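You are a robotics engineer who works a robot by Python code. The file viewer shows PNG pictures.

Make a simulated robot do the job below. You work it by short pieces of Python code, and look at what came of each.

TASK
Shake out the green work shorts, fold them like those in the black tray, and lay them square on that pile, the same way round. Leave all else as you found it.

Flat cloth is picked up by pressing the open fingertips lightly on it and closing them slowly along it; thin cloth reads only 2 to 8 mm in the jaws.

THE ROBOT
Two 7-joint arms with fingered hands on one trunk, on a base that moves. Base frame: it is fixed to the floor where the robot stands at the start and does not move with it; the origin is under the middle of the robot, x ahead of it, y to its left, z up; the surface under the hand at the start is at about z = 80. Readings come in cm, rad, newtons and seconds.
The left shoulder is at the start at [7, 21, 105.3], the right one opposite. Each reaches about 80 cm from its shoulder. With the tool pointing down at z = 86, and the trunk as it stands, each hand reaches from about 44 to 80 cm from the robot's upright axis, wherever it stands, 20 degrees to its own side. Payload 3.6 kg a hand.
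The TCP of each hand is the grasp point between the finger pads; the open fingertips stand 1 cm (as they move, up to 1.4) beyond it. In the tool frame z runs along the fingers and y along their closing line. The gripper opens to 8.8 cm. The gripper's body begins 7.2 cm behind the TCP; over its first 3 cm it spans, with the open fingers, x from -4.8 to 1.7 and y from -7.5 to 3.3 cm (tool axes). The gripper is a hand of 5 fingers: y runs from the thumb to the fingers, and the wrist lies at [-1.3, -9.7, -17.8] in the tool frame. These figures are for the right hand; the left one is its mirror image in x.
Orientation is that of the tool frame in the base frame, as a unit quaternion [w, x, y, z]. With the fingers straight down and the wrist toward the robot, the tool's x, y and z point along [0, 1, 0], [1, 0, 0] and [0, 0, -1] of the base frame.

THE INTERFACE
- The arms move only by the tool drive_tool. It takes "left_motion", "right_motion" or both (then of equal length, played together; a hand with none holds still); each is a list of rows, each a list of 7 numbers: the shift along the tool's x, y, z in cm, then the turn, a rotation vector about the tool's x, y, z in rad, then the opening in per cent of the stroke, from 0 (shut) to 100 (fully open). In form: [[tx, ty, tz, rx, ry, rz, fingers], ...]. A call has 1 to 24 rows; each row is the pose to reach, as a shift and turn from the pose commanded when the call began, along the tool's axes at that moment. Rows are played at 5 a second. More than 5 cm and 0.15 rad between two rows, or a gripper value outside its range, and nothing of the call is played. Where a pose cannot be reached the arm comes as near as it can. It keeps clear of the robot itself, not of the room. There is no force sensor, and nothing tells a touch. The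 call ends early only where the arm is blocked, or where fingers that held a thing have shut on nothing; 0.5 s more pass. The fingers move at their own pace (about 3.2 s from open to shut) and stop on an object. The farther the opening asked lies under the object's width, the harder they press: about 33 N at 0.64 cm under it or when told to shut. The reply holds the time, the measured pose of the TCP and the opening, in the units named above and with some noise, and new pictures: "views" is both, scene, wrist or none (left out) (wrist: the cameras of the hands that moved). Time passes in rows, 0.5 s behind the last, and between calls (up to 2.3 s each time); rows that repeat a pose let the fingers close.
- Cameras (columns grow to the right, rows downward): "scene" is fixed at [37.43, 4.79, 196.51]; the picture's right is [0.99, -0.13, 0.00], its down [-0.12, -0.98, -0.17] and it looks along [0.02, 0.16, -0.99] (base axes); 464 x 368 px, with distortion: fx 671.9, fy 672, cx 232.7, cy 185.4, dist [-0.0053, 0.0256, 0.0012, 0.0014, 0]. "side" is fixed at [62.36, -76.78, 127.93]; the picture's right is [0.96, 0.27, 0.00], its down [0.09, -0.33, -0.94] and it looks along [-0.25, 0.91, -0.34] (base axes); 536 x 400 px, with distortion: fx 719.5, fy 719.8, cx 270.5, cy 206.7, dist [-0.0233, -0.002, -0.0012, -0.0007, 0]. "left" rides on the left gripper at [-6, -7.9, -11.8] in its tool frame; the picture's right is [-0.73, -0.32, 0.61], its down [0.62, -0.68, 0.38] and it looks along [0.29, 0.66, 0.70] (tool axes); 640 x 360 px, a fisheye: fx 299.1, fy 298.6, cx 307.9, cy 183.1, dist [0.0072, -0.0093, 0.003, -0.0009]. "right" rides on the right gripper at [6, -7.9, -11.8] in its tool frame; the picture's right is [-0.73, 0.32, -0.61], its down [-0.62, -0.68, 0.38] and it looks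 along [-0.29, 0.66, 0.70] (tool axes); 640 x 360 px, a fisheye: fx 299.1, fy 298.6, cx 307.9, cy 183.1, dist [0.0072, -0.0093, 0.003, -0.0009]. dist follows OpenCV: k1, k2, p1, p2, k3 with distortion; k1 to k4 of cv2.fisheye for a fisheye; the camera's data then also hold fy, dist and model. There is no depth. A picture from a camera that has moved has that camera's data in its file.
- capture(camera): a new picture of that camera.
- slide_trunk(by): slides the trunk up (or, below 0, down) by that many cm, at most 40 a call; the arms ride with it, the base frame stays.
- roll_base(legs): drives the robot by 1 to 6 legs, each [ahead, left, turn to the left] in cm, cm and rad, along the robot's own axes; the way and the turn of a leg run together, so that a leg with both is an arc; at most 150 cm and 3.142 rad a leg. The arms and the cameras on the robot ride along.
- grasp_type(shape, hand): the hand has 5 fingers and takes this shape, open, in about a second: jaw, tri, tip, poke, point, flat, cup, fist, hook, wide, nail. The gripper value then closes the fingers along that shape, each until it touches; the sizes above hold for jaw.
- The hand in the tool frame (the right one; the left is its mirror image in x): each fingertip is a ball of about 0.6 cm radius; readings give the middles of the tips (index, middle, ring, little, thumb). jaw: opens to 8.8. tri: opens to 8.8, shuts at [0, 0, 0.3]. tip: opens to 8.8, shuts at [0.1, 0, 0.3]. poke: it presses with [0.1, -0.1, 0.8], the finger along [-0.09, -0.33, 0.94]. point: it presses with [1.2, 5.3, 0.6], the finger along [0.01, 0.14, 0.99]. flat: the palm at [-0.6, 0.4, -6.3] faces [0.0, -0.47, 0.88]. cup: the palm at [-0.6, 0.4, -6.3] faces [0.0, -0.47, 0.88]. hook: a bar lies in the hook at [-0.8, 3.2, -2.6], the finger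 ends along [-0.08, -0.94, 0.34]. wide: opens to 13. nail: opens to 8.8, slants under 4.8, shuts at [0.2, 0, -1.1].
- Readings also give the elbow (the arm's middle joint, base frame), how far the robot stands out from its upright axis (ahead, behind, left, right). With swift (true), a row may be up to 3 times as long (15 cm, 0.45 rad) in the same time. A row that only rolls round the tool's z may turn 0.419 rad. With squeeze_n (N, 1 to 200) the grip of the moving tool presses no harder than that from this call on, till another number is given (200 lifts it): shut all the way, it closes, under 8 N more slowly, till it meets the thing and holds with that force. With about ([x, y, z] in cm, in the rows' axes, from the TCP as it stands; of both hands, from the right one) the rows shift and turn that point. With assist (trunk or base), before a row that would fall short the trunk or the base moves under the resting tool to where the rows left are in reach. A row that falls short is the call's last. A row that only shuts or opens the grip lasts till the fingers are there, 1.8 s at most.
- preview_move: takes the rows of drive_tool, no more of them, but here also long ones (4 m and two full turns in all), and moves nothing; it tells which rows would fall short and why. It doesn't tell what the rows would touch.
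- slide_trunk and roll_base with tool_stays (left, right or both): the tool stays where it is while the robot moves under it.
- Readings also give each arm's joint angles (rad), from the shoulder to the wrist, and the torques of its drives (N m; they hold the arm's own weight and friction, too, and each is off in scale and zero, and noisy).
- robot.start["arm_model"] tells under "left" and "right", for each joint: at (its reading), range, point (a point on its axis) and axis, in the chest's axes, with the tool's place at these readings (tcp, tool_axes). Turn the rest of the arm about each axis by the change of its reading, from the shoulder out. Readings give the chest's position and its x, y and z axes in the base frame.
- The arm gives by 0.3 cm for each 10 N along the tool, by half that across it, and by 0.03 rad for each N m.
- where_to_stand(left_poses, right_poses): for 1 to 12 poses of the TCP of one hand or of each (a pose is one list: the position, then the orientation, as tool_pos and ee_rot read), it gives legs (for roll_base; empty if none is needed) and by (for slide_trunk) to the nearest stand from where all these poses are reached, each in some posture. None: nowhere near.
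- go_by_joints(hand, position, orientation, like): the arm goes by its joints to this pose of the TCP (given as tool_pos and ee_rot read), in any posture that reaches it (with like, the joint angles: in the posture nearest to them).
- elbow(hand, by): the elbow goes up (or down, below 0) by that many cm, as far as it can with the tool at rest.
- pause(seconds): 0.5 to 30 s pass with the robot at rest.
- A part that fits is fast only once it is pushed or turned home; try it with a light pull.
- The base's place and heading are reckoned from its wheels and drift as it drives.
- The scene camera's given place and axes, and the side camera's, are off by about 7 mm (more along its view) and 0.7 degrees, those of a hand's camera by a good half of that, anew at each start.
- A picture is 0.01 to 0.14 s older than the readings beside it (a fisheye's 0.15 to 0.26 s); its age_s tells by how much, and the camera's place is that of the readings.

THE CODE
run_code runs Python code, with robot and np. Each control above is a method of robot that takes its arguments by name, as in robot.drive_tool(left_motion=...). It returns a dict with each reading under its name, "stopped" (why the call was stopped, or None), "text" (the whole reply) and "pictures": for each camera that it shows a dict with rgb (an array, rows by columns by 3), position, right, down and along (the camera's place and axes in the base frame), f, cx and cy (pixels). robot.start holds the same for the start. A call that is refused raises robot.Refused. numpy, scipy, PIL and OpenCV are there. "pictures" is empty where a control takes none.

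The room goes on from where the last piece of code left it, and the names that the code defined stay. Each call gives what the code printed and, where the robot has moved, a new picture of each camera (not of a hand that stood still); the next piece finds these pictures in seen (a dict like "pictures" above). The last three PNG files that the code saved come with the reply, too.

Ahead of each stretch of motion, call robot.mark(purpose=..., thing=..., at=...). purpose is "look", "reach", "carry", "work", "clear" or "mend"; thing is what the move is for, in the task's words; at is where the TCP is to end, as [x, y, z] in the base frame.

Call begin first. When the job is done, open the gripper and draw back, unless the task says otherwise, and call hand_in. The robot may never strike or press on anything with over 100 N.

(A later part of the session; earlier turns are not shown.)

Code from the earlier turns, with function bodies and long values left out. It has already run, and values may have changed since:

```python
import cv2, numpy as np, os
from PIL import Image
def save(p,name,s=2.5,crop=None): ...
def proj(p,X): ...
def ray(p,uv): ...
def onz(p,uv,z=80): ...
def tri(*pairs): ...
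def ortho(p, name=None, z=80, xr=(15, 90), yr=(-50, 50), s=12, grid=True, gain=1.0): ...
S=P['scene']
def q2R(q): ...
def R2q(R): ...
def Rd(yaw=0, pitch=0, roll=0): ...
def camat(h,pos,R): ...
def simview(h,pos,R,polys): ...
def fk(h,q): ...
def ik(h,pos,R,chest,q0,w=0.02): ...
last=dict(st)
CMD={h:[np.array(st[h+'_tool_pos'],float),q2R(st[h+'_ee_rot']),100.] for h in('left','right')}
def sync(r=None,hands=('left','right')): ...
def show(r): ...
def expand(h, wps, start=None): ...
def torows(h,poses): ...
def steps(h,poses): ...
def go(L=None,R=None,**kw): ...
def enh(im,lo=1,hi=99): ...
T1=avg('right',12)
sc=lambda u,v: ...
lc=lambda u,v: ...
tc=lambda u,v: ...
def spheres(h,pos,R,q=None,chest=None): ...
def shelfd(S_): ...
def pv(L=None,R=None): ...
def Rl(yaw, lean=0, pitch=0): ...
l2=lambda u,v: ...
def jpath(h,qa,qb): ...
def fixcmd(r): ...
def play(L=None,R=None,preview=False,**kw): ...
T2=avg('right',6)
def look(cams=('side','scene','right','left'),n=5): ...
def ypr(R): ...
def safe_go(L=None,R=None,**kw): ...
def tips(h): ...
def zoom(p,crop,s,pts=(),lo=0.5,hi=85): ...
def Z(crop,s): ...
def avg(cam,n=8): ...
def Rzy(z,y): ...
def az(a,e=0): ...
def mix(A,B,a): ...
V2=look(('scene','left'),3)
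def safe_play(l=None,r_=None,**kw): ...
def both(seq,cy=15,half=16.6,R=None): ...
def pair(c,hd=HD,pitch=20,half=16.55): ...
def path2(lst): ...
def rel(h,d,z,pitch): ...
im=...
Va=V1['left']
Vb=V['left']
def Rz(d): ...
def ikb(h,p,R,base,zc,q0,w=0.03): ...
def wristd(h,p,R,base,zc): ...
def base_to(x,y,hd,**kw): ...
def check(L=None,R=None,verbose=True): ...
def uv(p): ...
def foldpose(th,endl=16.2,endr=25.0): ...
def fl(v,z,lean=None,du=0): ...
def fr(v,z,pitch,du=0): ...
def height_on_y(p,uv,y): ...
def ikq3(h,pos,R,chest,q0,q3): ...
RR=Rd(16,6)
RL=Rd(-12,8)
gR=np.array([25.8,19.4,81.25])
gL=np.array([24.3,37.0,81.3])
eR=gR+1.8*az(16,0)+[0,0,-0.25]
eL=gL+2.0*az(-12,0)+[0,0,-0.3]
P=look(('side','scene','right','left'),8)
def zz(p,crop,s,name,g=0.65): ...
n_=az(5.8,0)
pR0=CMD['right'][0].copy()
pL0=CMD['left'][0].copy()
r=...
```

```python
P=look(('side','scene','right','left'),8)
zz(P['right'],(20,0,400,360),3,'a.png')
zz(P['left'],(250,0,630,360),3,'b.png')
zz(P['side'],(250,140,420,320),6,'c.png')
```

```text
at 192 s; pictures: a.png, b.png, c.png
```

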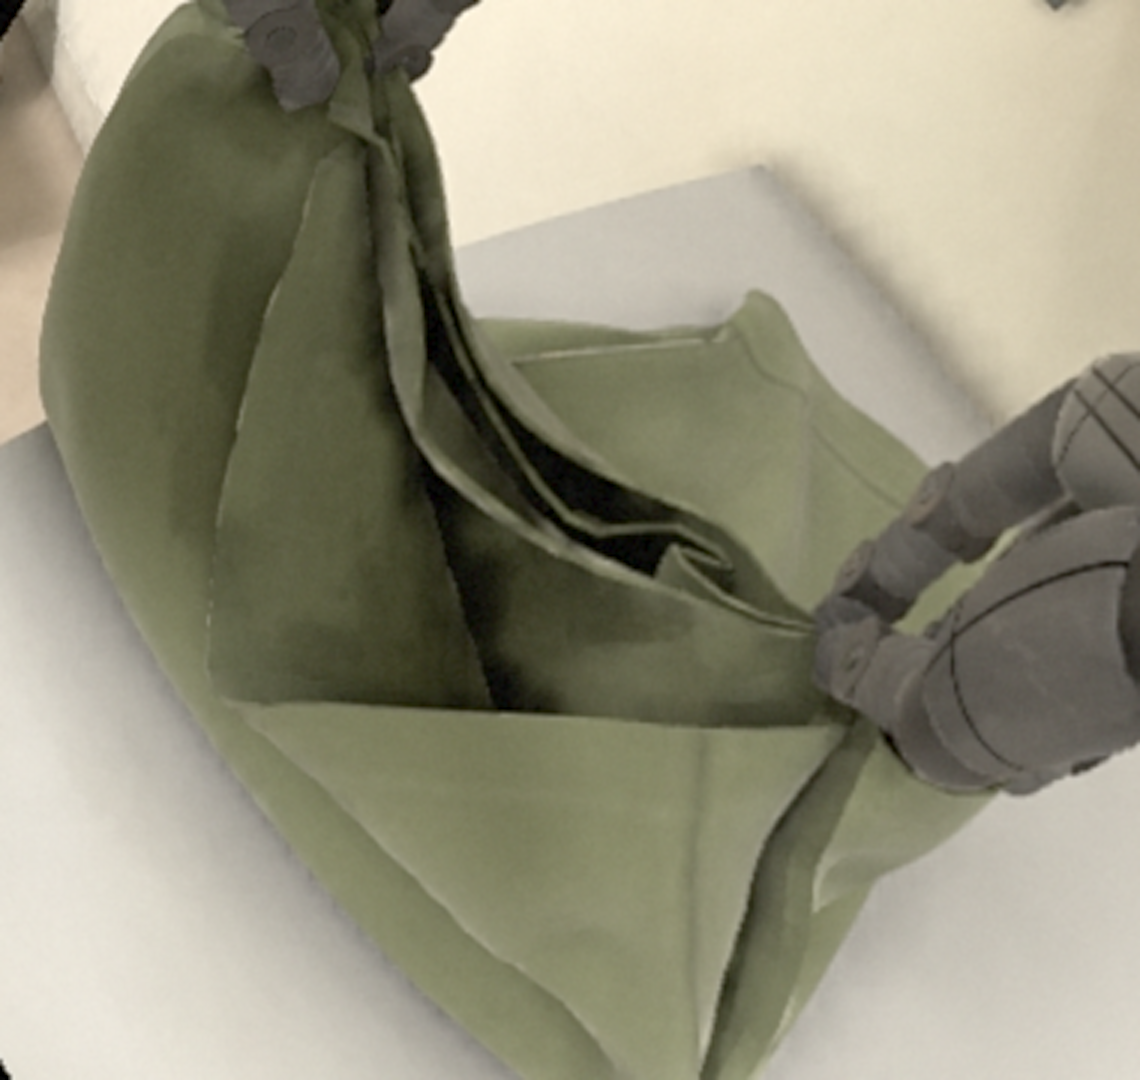

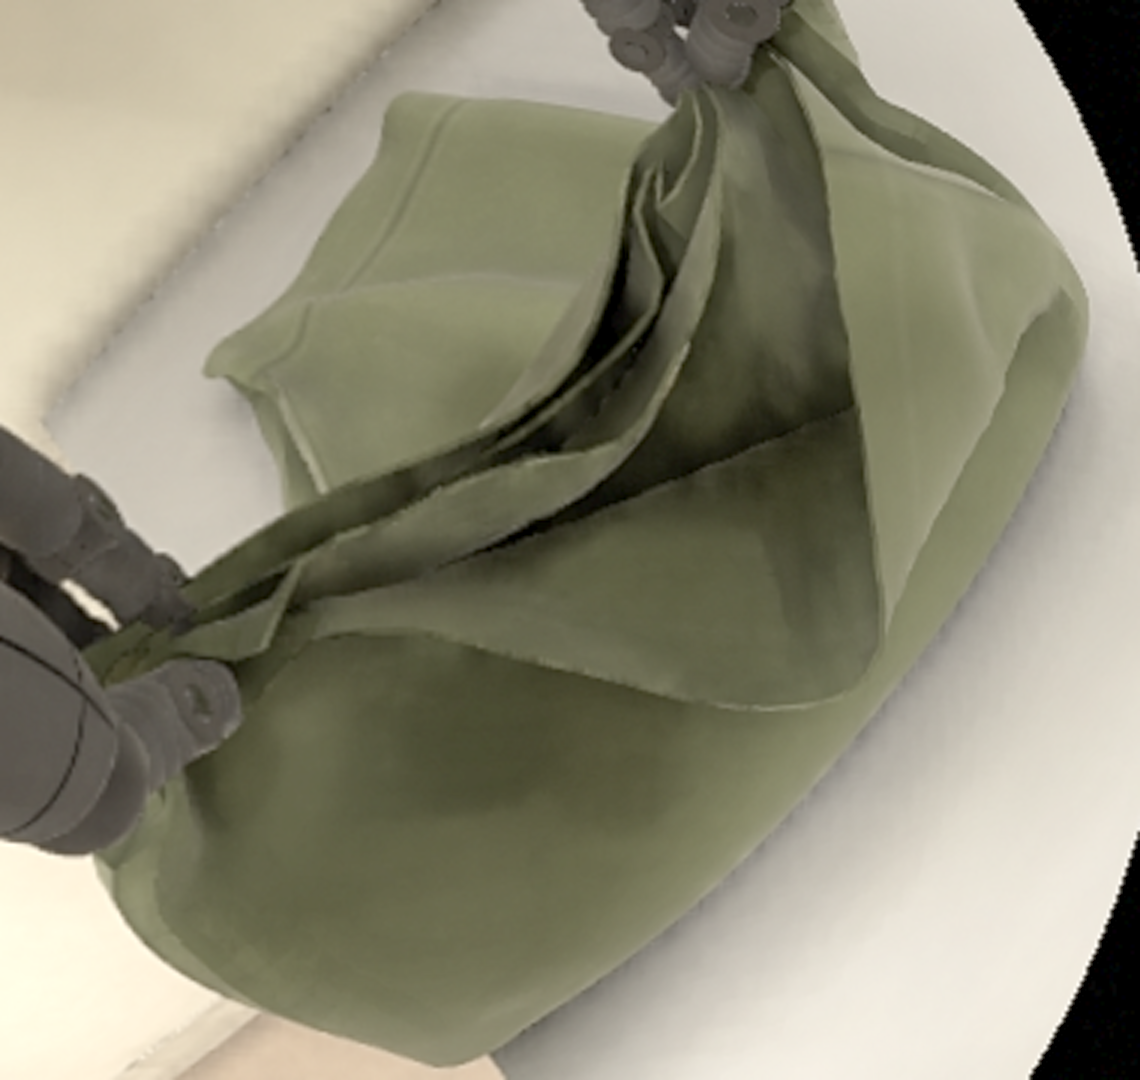

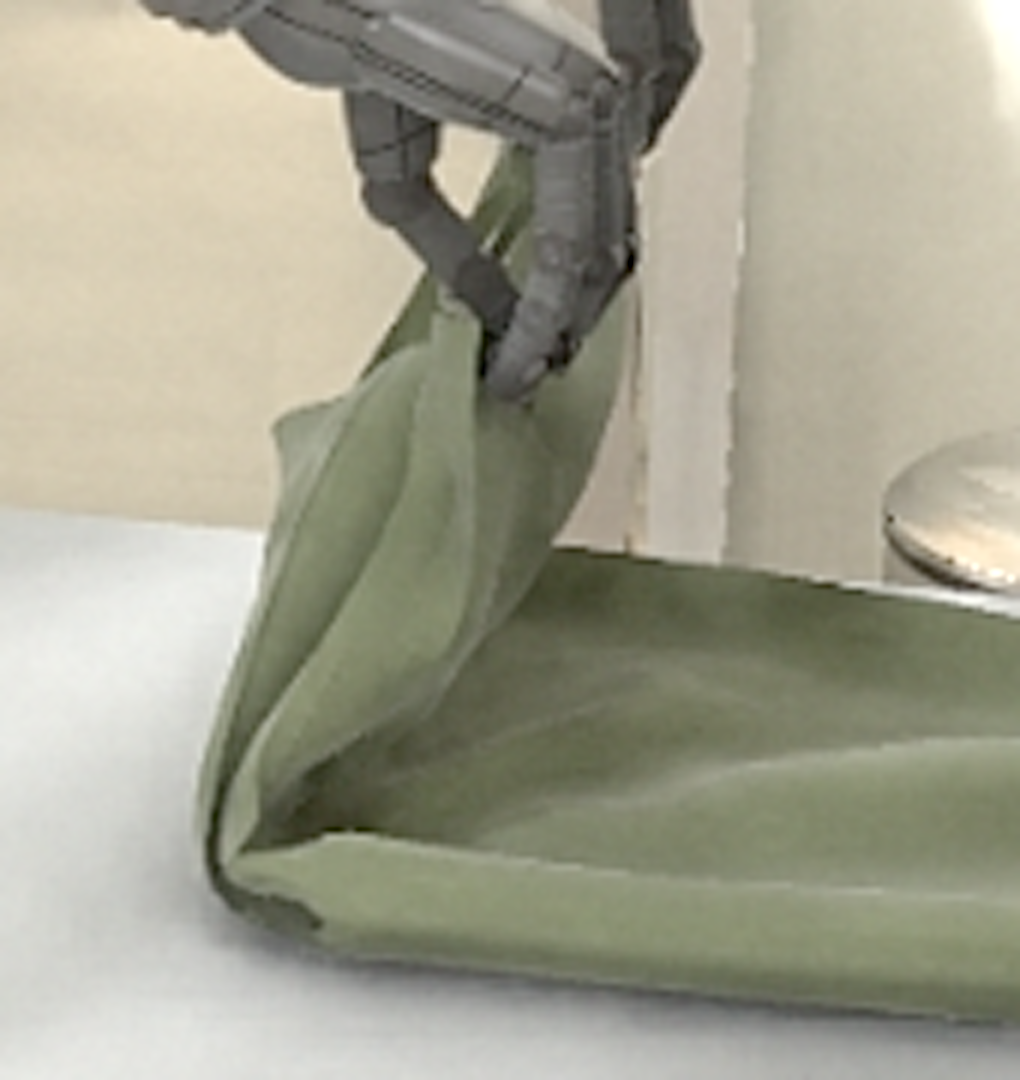

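```python
robot.mark(purpose='work',thing='green work shorts (cross fold)',at=[62,22.4,85])
r=safe_go(L=[((50.5,39.4,92.0),Rd(-7,4),0,4),((60.0,40.8,84.3),Rd(-4,2),0,8)],
          R=[((52.0,21.7,92.2),Rd(15,4),0,4),((62.0,22.3,85.0),Rd(14,2),0,8)])
P=look(('side','scene','right','left'),6)
ortho(P['scene'],'o_scene.png',z=82,xr=(35,78),yr=(8,50),s=20,gain=1.3)
zz(P['side'],(270,140,480,330),5,'c.png')
```

```text
left shelf min 7.2 at row 12 body over table 6.4 ikerr 0.00
right shelf min 5.3 at row 12 body over table 7.1 ikerr 0.00
arm-arm [5, 5, 5, 5, 5, 5, 5, 5, 5, 5, 5, 5]
{'left': (12, (np.float64(1.75), 0.015)), 'right': (12, (np.float64(1.77), 0.01))}
every row is in reach
left fingertips at the last pose, as now bent (base frame): [[61.5, 40.2, 83.9], [60.9, 41.8, 84.0], [60.4, 43.1, 84.2], [60.6, 44.4, 85.3], [60.1, 40.4, 84.5]]
right fingertips at the last pose, as now bent (base frame): [[63.1, 23.1, 84.5], [62.4, 21.3, 84.9], [62.6, 20.1, 85.0], [63.1, 18.9, 86.0], [62.4, 22.7, 85.2]]
t 195.4 stopped: None
left [60.03, 40.73, 84.38] cmd [60.  40.8 84.3] angerr 0.002 w 0.09 q [0.853, 0.422, -1.126, 1.278, 0.44, -0.958, 0.829] elb [26.4, 60.1, 106.5] tq [12.93, 3.3, 4.69, 1.41, -0.81, -0.12, -0.13]
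right [62.04, 22.37, 85.01] cmd [62.  22.3 85. ] angerr 0.003 w 0.0 q [0.93, 0.311, -1.171, 1.126, 0.55, -0.873, 0.665] elb [29.2, 1.0, 107.7] tq [14.86, 2.0, 5.38, 1.83, -0.49, 0.04, -0.04]
chest [-2.53, 28.46, 124.68] base [-2.87, 28.36, 0.012]
at 196 s; pictures: scene, right, left, side, o_scene.png, c.png
```

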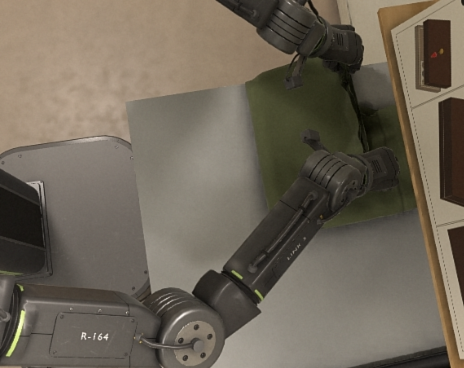

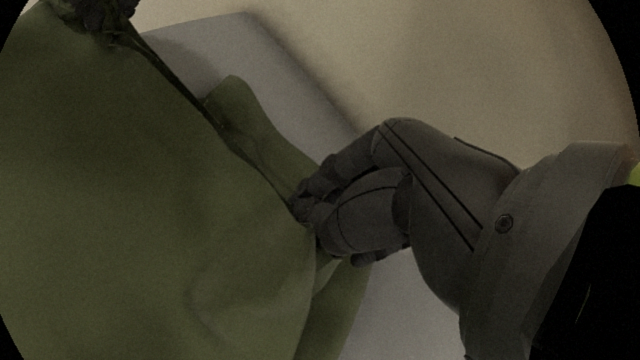

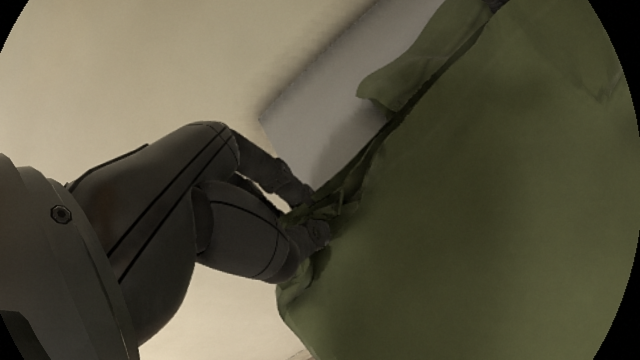

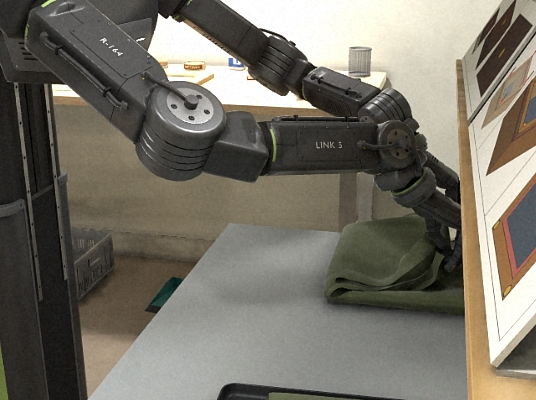

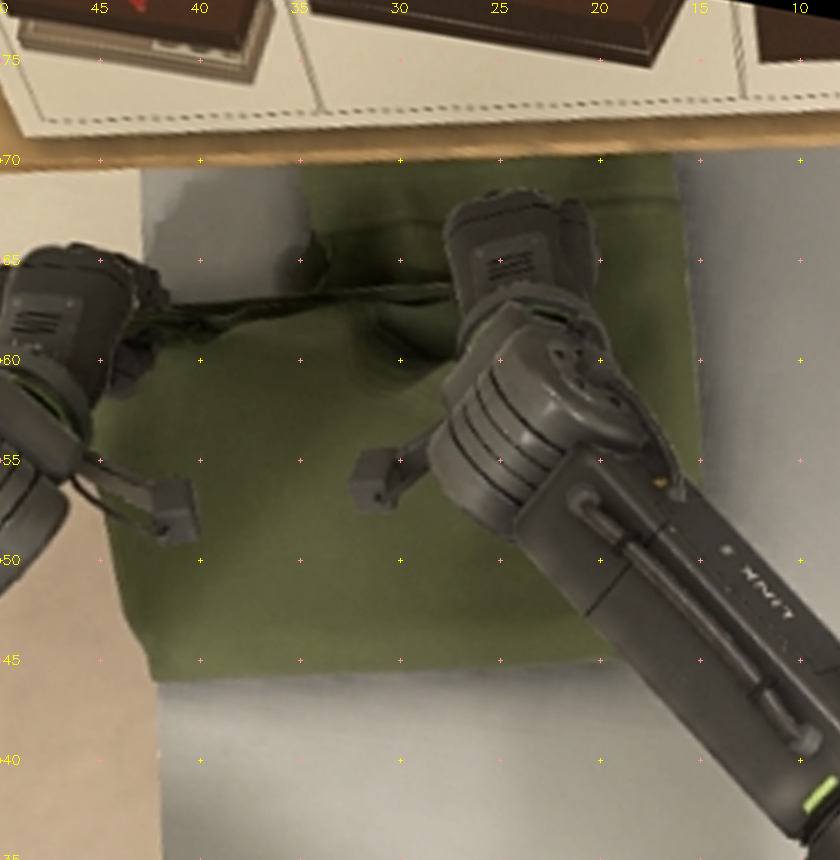

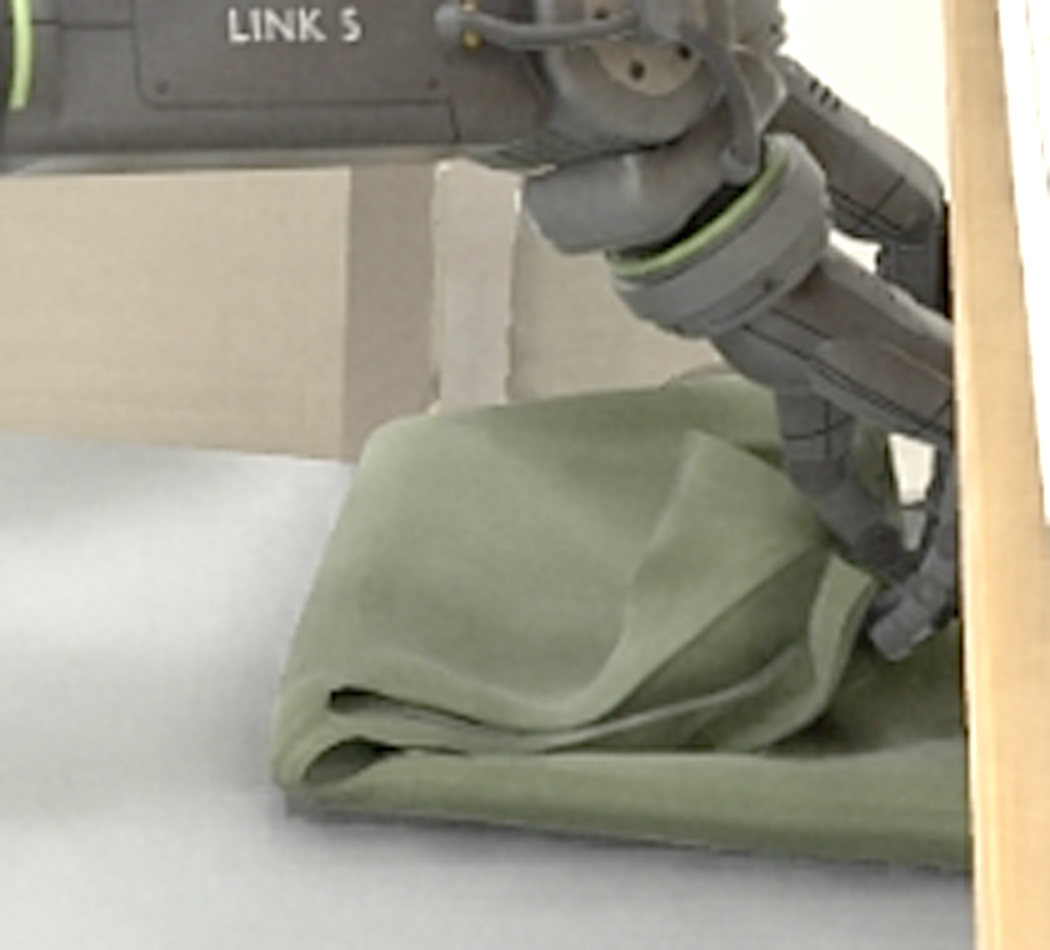

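```python
robot.mark(purpose='clear',thing='hems of the green work shorts',at=[58,20,91])
r=safe_go(L=[((60.0,40.9,82.9),Rd(-3,2),0,2),((61.2,41.0,82.9),None,32,4),((64.6,41.3,83.0),Rd(-3,4),40,4),((64.6,41.3,86.5),Rd(-4,14),40,3),((62,41,90.5),Rd(-6,20),40,3),((55,40.5,92),Rd(-10,14),45,4)],
          R=[((62.2,21.8,84.0),Rd(13,2),0,2),((63.4,21.6,84.0),None,32,4),((66.3,20.6,84.0),Rd(13,5),40,4),((66.3,20.2,87.0),Rd(12,15),40,3),((64,20,90.5),Rd(10,21),40,3),((57,19,92),Rd(5,15),45,4)])
P=look(('side','scene','right','left'),6)
ortho(P['scene'],'o_scene.png',z=82,xr=(35,78),yr=(8,50),s=20,gain=1.3)
zz(P['side'],(270,140,480,330),5,'c.png')
```

```text
left shelf min 5.6 at row 10 body over table 5.0 ikerr 0.00
right shelf min 4.2 at row 10 body over table 6.1 ikerr 0.00
arm-arm [6, 6, 6, 6, 6, 6, 6, 7, 7, 7, 8, 8, 8, 8, 8, 8, 8, 8, 9, 9]
{'left': (20, (np.float64(1.79), 0.058)), 'right': (20, (np.float64(1.81), 0.058))}
every row is in reach
left fingertips at the last pose, as now bent (base frame): [[56.4, 39.6, 91.9], [55.9, 41.5, 91.8], [55.6, 42.7, 92.0], [55.6, 44.0, 93.0], [55.1, 40.1, 92.1]]
right fingertips at the last pose, as now bent (base frame): [[58.4, 20.0, 91.8], [57.0, 18.4, 91.9], [57.1, 16.8, 92.0], [57.1, 15.4, 93.0], [57.8, 19.6, 92.6]]
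t 200.7 stopped: None
left [55.0, 40.51, 92.02] cmd [55.  40.5 92. ] angerr 0.003 w 3.85 q [0.768, 0.656, -1.093, 1.791, 0.269, -1.025, 0.96] elb [22.5, 66.5, 107.1] tq [11.12, 2.37, 4.98, 2.33, -0.39, 0.3, -0.03]
right [56.98, 18.95, 91.98] cmd [57. 19. 92.] angerr 0.002 w 3.86 q [0.737, 0.545, -1.03, 1.719, 0.157, -1.112, 1.002] elb [24.1, -6.0, 105.4] tq [11.87, 1.17, 6.22, 3.57, -0.13, 0.43, 0.0]
chest [-2.58, 28.47, 124.74] base [-2.87, 28.36, 0.012]
at 201 s; pictures: scene, right, left, side, o_scene.png, c.png
```

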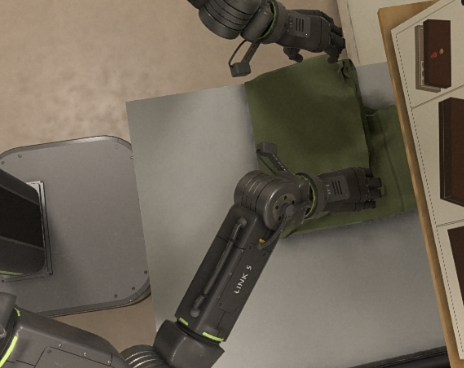

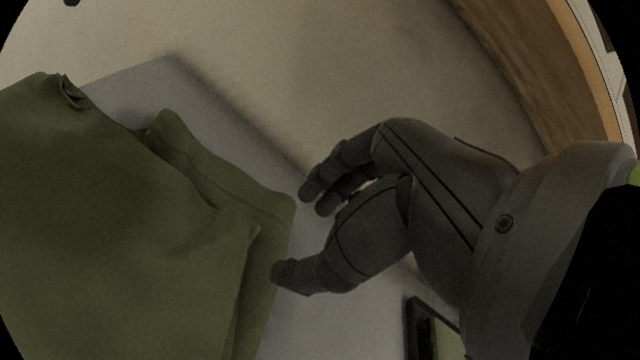

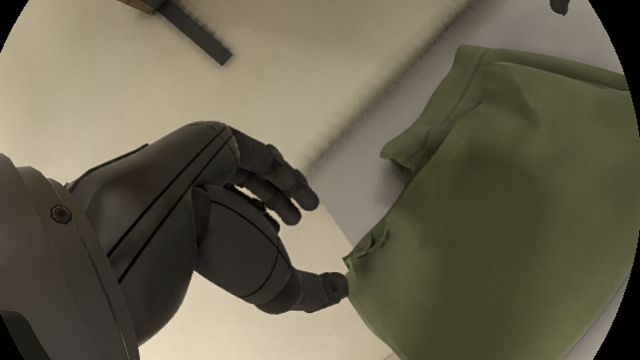

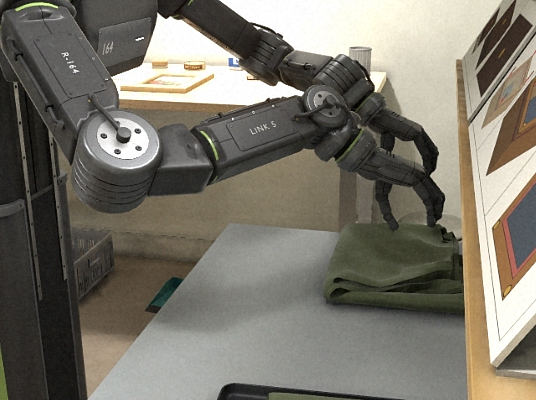

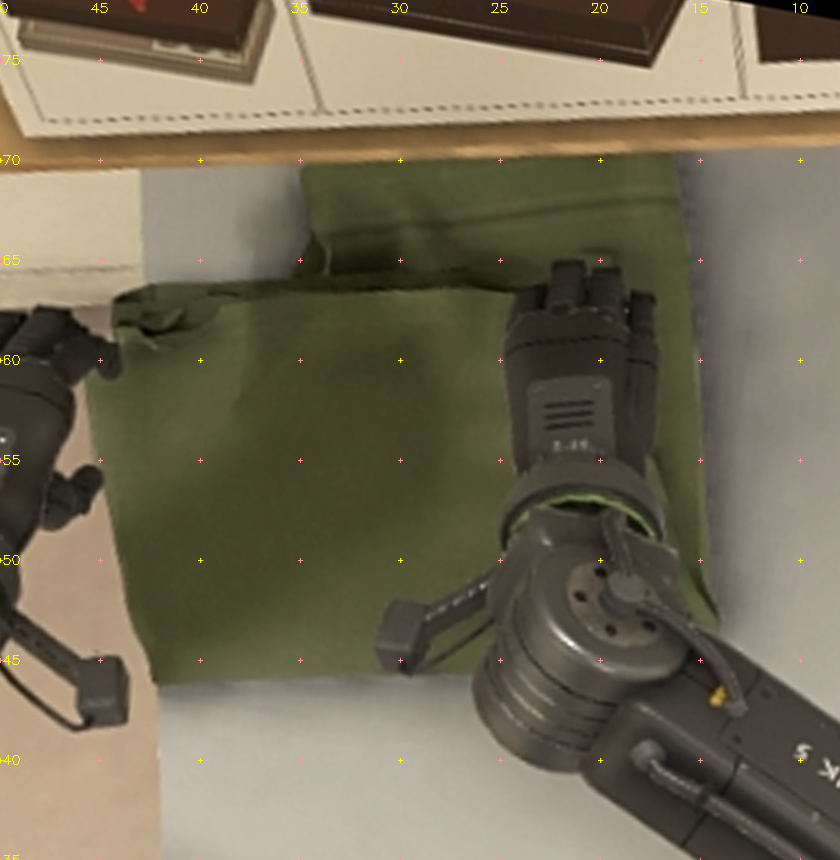

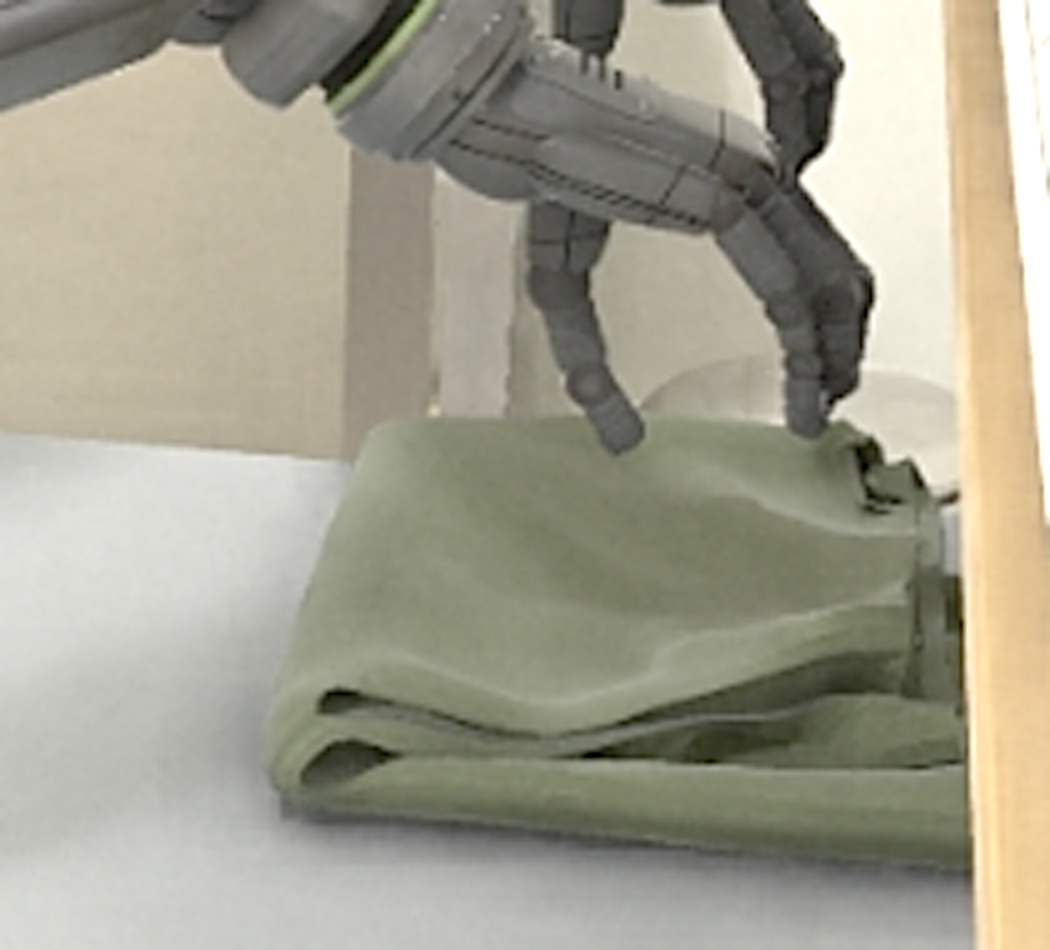

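```python
show(last)
P=look(('side','scene','right','left'),8)
zz(P['left'],(320,200,420,300),10,'a.png')
ortho(P['right'],'o_right.png',z=83,xr=(38,78),yr=(8,50),s=20,gain=1.8)
ortho(P['left'],'o_left.png',z=83,xr=(38,78),yr=(8,50),s=20,gain=1.4)
```

```text
t 200.7 stopped: None
left [55.0, 40.51, 92.02] cmd [55.  40.5 92. ] angerr 0.003 w 3.85 q [0.768, 0.656, -1.093, 1.791, 0.269, -1.025, 0.96] elb [22.5, 66.5, 107.1] tq [11.12, 2.37, 4.98, 2.33, -0.39, 0.3, -0.03]
right [56.98, 18.95, 91.98] cmd [57. 19. 92.] angerr 0.002 w 3.86 q [0.737, 0.545, -1.03, 1.719, 0.157, -1.112, 1.002] elb [24.1, -6.0, 105.4] tq [11.87, 1.17, 6.22, 3.57, -0.13, 0.43, 0.0]
chest [-2.58, 28.47, 124.74] base [-2.87, 28.36, 0.012]
at 201 s; pictures: a.png, o_right.png, o_left.png
```

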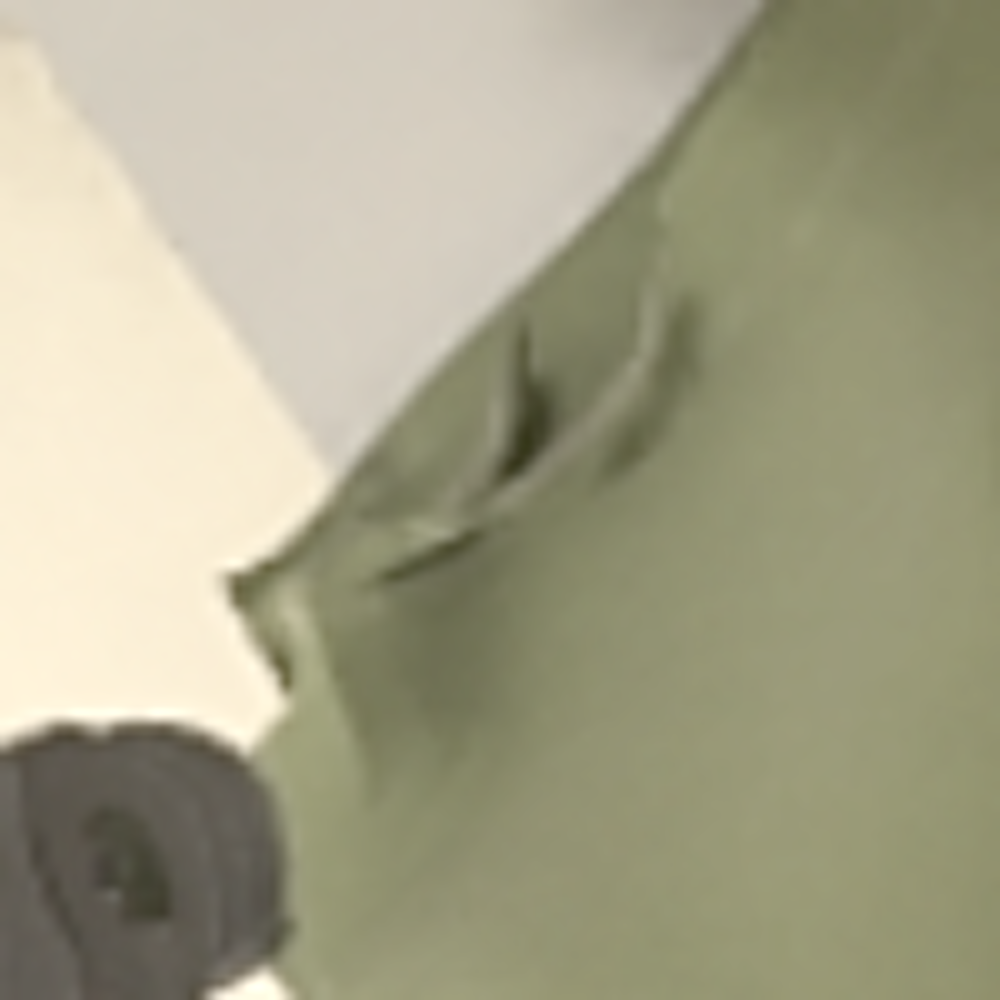

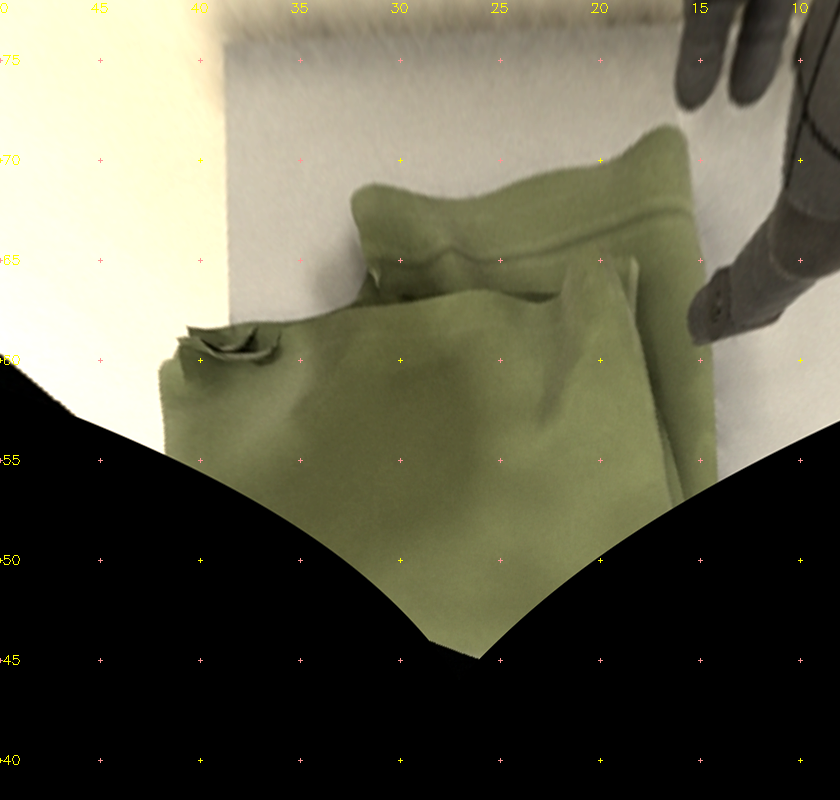

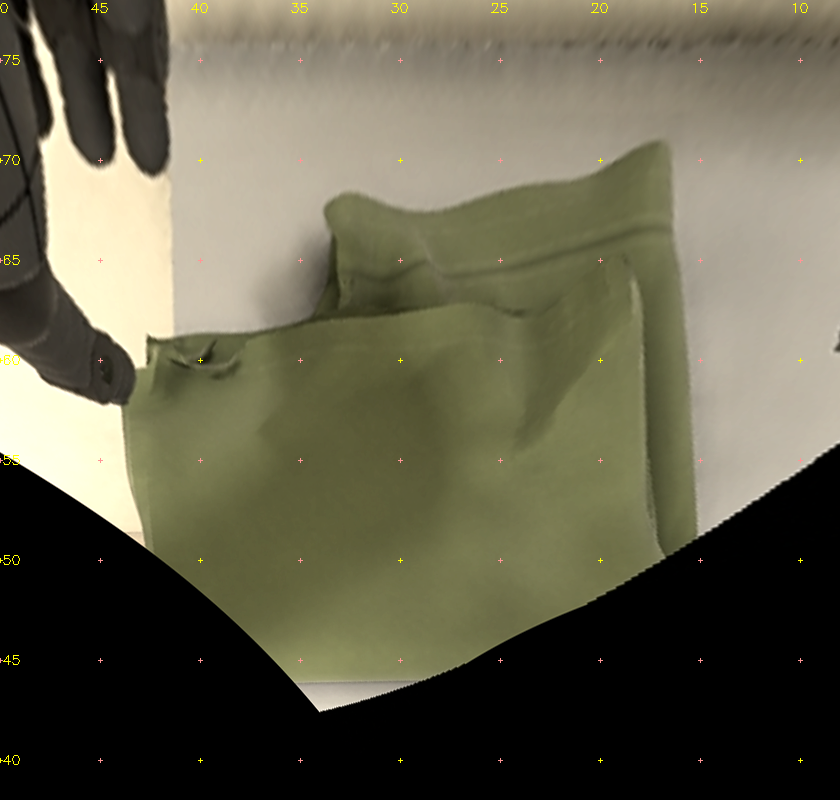

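```python
names=[k for k,v in globals().items() if isinstance(v,dict) and ('rgb' in v or any(isinstance(w,dict) and 'rgb' in w for w in v.values()))]
print(names)
for k in names:
    v=globals()[k]
    if 'rgb' in v: print(k,np.round(v['position'],0),np.round(v['along'],2))
    else:
        for c,w in v.items():
            if isinstance(w,dict) and 'rgb' in w and c in('left','right'): print(k,c,np.round(w['position'],0),np.round(w['along'],2))
S=robot.start['pictures']
im=np.vstack([np.hstack([S['left']['rgb'],S['right']['rgb']]),np.hstack([T1['rgb'],T2['rgb']])])
Image.fromarray(im).save('a.png')
```

```text
['seen', 'P', 'v', 'S', 'D', 'c', 'P1', 'T1', 'S1', 'D1', 'L1', 'L2', 'L3', 'D2', 'S2', 'L4', 'T2', 'V', 'V2', 'V0', 'V1', 'Va', 'Vb', 'Vh', 'T']
seen right [ 46.  24. 101.] [ 0.84 -0.21 -0.5 ]
seen left [ 44.  36. 101.] [ 0.84  0.15 -0.52]
P right [ 46.  24. 101.] [ 0.84 -0.21 -0.5 ]
P left [ 44.  36. 101.] [ 0.84  0.15 -0.52]
v right [ 46.  24. 101.] [ 0.84 -0.21 -0.5 ]
v left [ 44.  36. 101.] [ 0.84  0.15 -0.52]
S [ 37.   5. 197.] [ 0.02  0.16 -0.99]
D [ 62. -77. 128.] [-0.25  0.91 -0.34]
Traceback (most recent call last):
  File "code82", line 7, in <module>
    for c,w in v.items():
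               ^^^^^^^
AttributeError: 'str' object has no attribute 'items'
at 201 s; pictures: none, as the robot has not moved
```

```python
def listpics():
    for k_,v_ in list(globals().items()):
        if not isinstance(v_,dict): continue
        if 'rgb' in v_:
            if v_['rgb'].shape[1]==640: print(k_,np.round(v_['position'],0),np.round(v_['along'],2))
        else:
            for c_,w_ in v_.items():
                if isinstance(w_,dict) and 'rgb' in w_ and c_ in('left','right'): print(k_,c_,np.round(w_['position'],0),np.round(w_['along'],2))
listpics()
S0=robot.start['pictures']
im=np.vstack([np.hstack([S0['left']['rgb'],S0['right']['rgb']]),np.hstack([T1['rgb'],T2['rgb']])])
Image.fromarray(im).save('a.png')
```

```text
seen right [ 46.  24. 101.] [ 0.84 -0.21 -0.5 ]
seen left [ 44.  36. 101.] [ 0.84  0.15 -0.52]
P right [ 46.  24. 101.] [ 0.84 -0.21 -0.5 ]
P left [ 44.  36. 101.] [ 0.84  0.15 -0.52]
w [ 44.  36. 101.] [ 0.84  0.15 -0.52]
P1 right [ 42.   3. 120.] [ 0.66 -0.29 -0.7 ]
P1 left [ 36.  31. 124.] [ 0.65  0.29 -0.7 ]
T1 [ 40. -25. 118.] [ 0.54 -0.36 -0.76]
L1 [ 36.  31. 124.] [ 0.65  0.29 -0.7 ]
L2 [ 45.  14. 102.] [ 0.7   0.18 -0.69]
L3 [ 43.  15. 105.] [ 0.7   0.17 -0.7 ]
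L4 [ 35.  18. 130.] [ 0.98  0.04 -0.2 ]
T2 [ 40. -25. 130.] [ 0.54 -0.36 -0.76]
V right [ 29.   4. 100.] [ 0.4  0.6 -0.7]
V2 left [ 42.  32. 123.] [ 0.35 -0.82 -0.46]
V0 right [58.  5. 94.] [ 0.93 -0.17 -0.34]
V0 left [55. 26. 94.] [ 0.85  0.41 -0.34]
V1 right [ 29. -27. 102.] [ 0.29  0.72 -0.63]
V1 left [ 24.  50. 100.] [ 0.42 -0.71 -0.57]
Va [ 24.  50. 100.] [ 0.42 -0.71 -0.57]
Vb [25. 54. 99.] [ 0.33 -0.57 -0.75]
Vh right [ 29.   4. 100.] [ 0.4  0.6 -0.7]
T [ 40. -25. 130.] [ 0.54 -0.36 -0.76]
at 201 s; pictures: a.png
```

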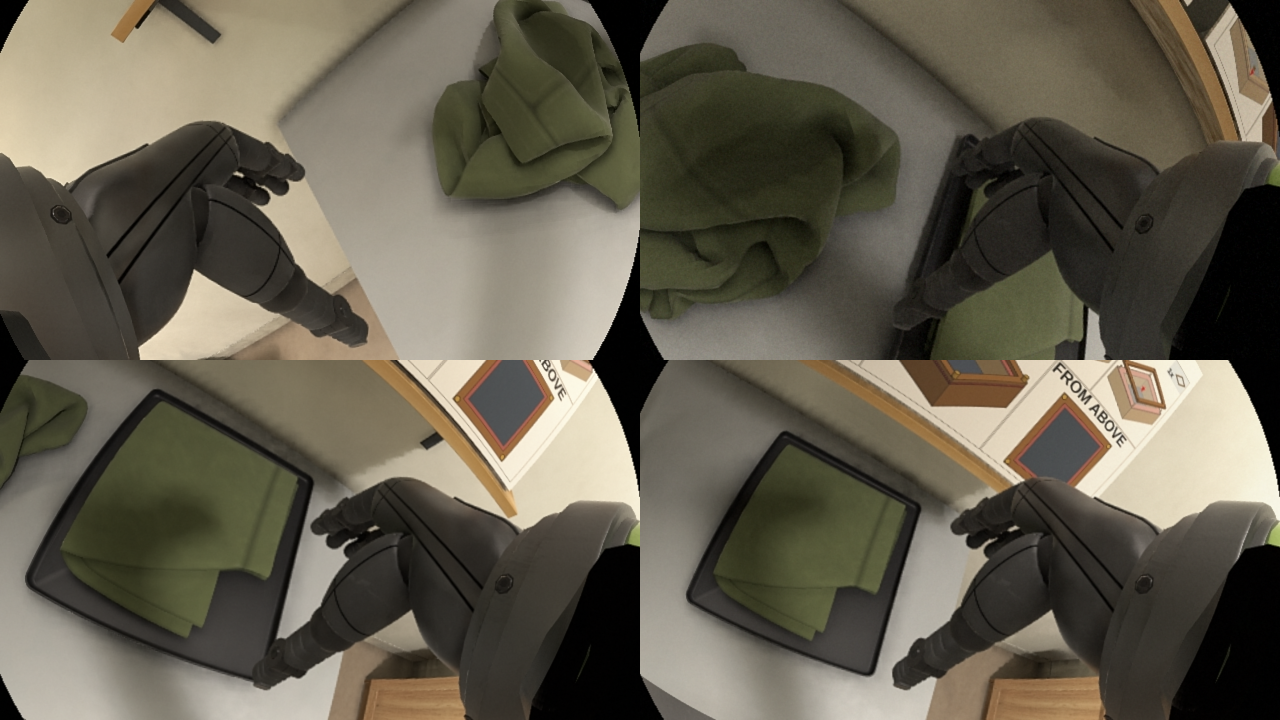

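```python
def up(p,s=2,g=0.8):
    im=cv2.resize(np.asarray(p['rgb']),None,fx=s,fy=s,interpolation=cv2.INTER_CUBIC).astype(float)/255
    return (im**g*255).astype(np.uint8)
Image.fromarray(up(V2['left'])).save('a.png'); Image.fromarray(up(Vb)).save('b.png'); Image.fromarray(up(Va)).save('c.png')
```

```text
at 201 s; pictures: a.png, b.png, c.png
```

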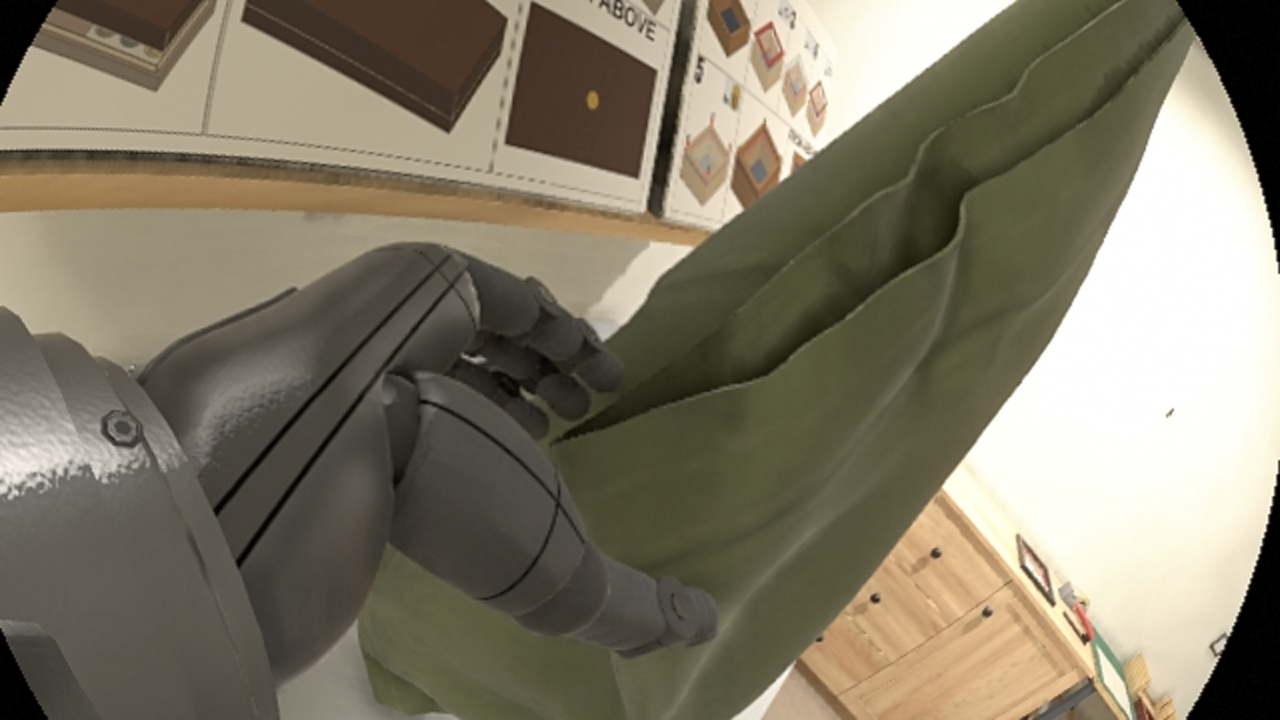

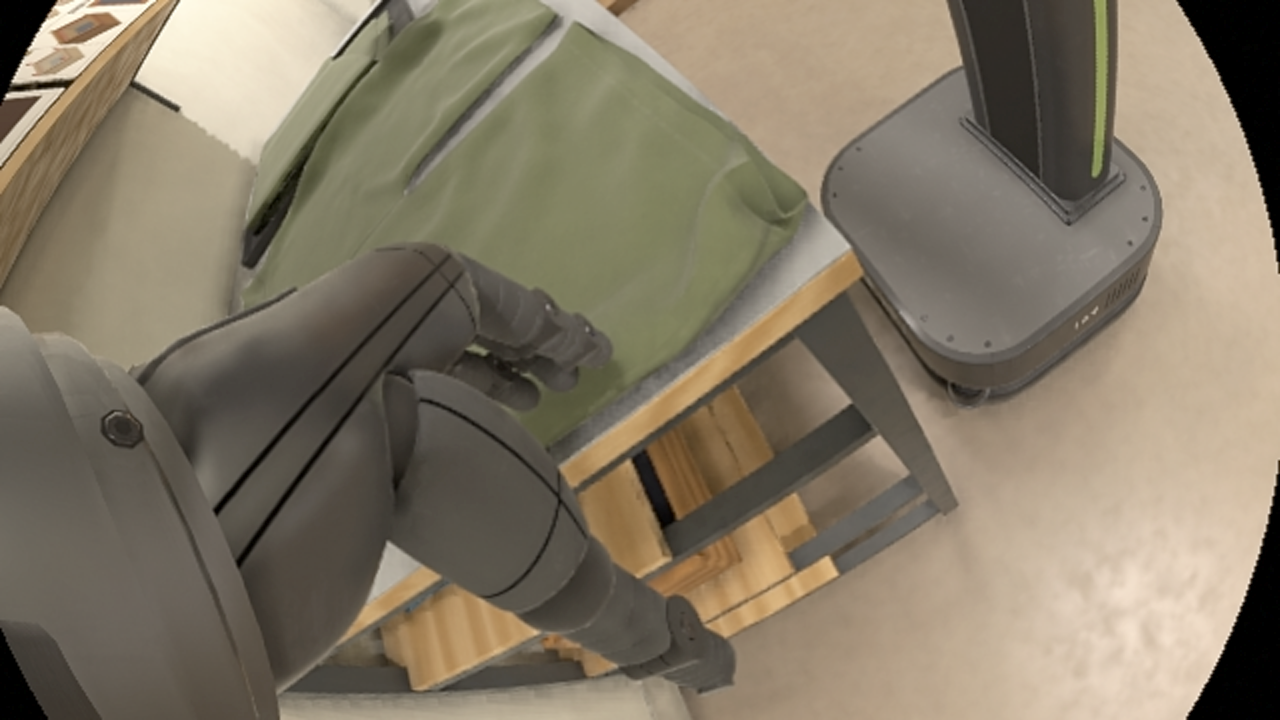

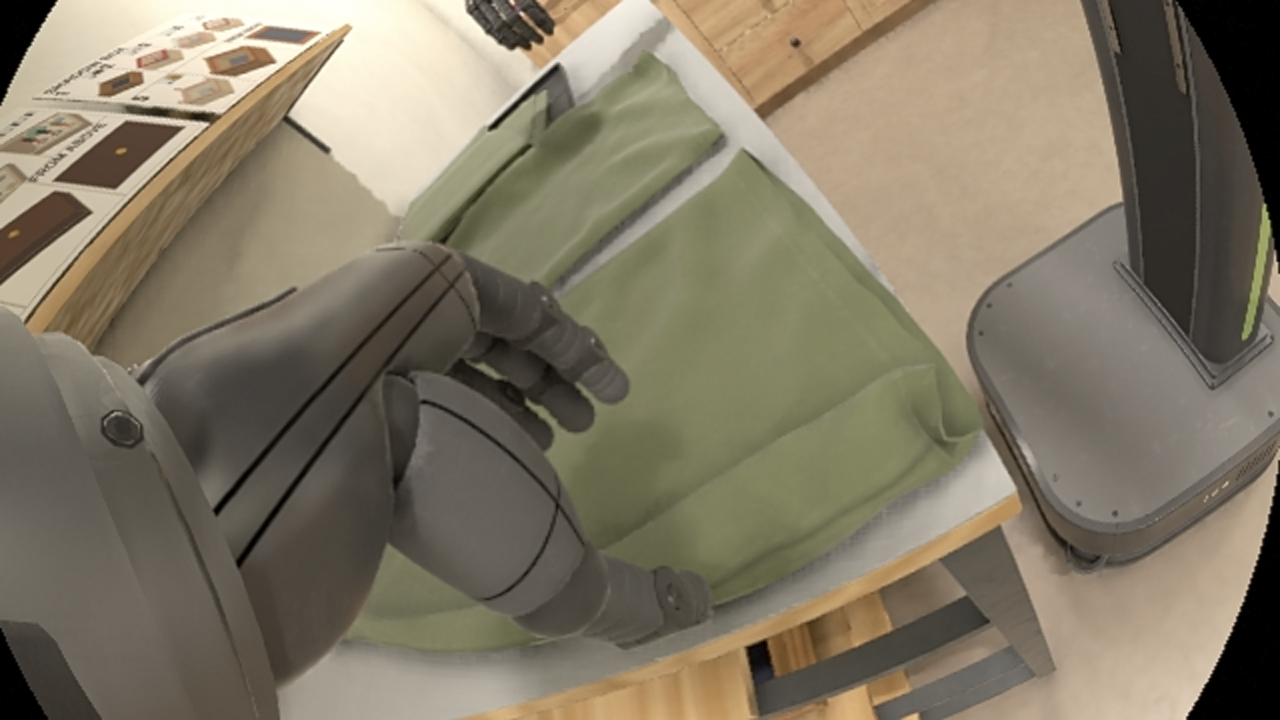

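```python
print('cabinet foot',onz(Va,(762/2,116/2),0).round(0),onz(Va,(930/2,5/2),0).round(0))
print('table near right corner',onz(Va,(645/2,-3/2),80).round(1),'near left corner',onz(Va,(1015/2,492/2),80).round(1))
print('table right edge T1/T2',onz(T1,(340,292),80).round(1),onz(T1,(328,358),80).round(1),onz(T2,(968-640,560-360),80).round(1),onz(T2,(934-640,716-360),80).round(1))
print('shelf end',tri((T1,(513,155)),(Va,(349/2,27/2))))
print('bracket foot',tri((T1,(422,87)),(Va,(328/2,152/2)),(Vb,(179/2,108/2))))
print('left leg foot',onz(Va,(1050/2,672/2),0).round(1),onz(Vb,(955/2,508/2),0).round(1))
print('cab corner T1',onz(T1,(371,318),80).round(0),onz(T2,(996-640,318),80).round(0), tri((T1,(371,318)),(T2,(996-640,318))))
Image.fromarray(np.hstack([ortho(Va,z=0,xr=(-70,70),yr=(-160,60),s=3,grid=False),ortho(Vb,z=0,xr=(-70,70),yr=(-160,60),s=3,grid=False)])).save('a.png')
```

```text
cabinet foot [  22. -145.    0.] [ -54. -143.    0.]
table near right corner [ 25.  -45.9  80. ] near left corner [22.7 42.  80. ]
table right edge T1/T2 [ 52.6 -55.8  80. ] [ 41.4 -57.1  80. ] [ 75.  -55.7  80. ] [ 40.4 -58.8  80. ]
shelf end (array([ 62.9 , -50.84, 111.02]), [0.54, 0.54])
bracket foot (array([ 82.52, -48.37,  99.39]), [0.26, 0.24, 0.36])
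left leg foot [25.1 41.5  0. ] [24.7 41.4  0. ]
cab corner T1 [ 50. -64.  80.] [ 52. -72.  80.] (array([  72.02, -146.37,   -1.04]), [0.07, 0.07])
at 201 s; pictures: a.png
```

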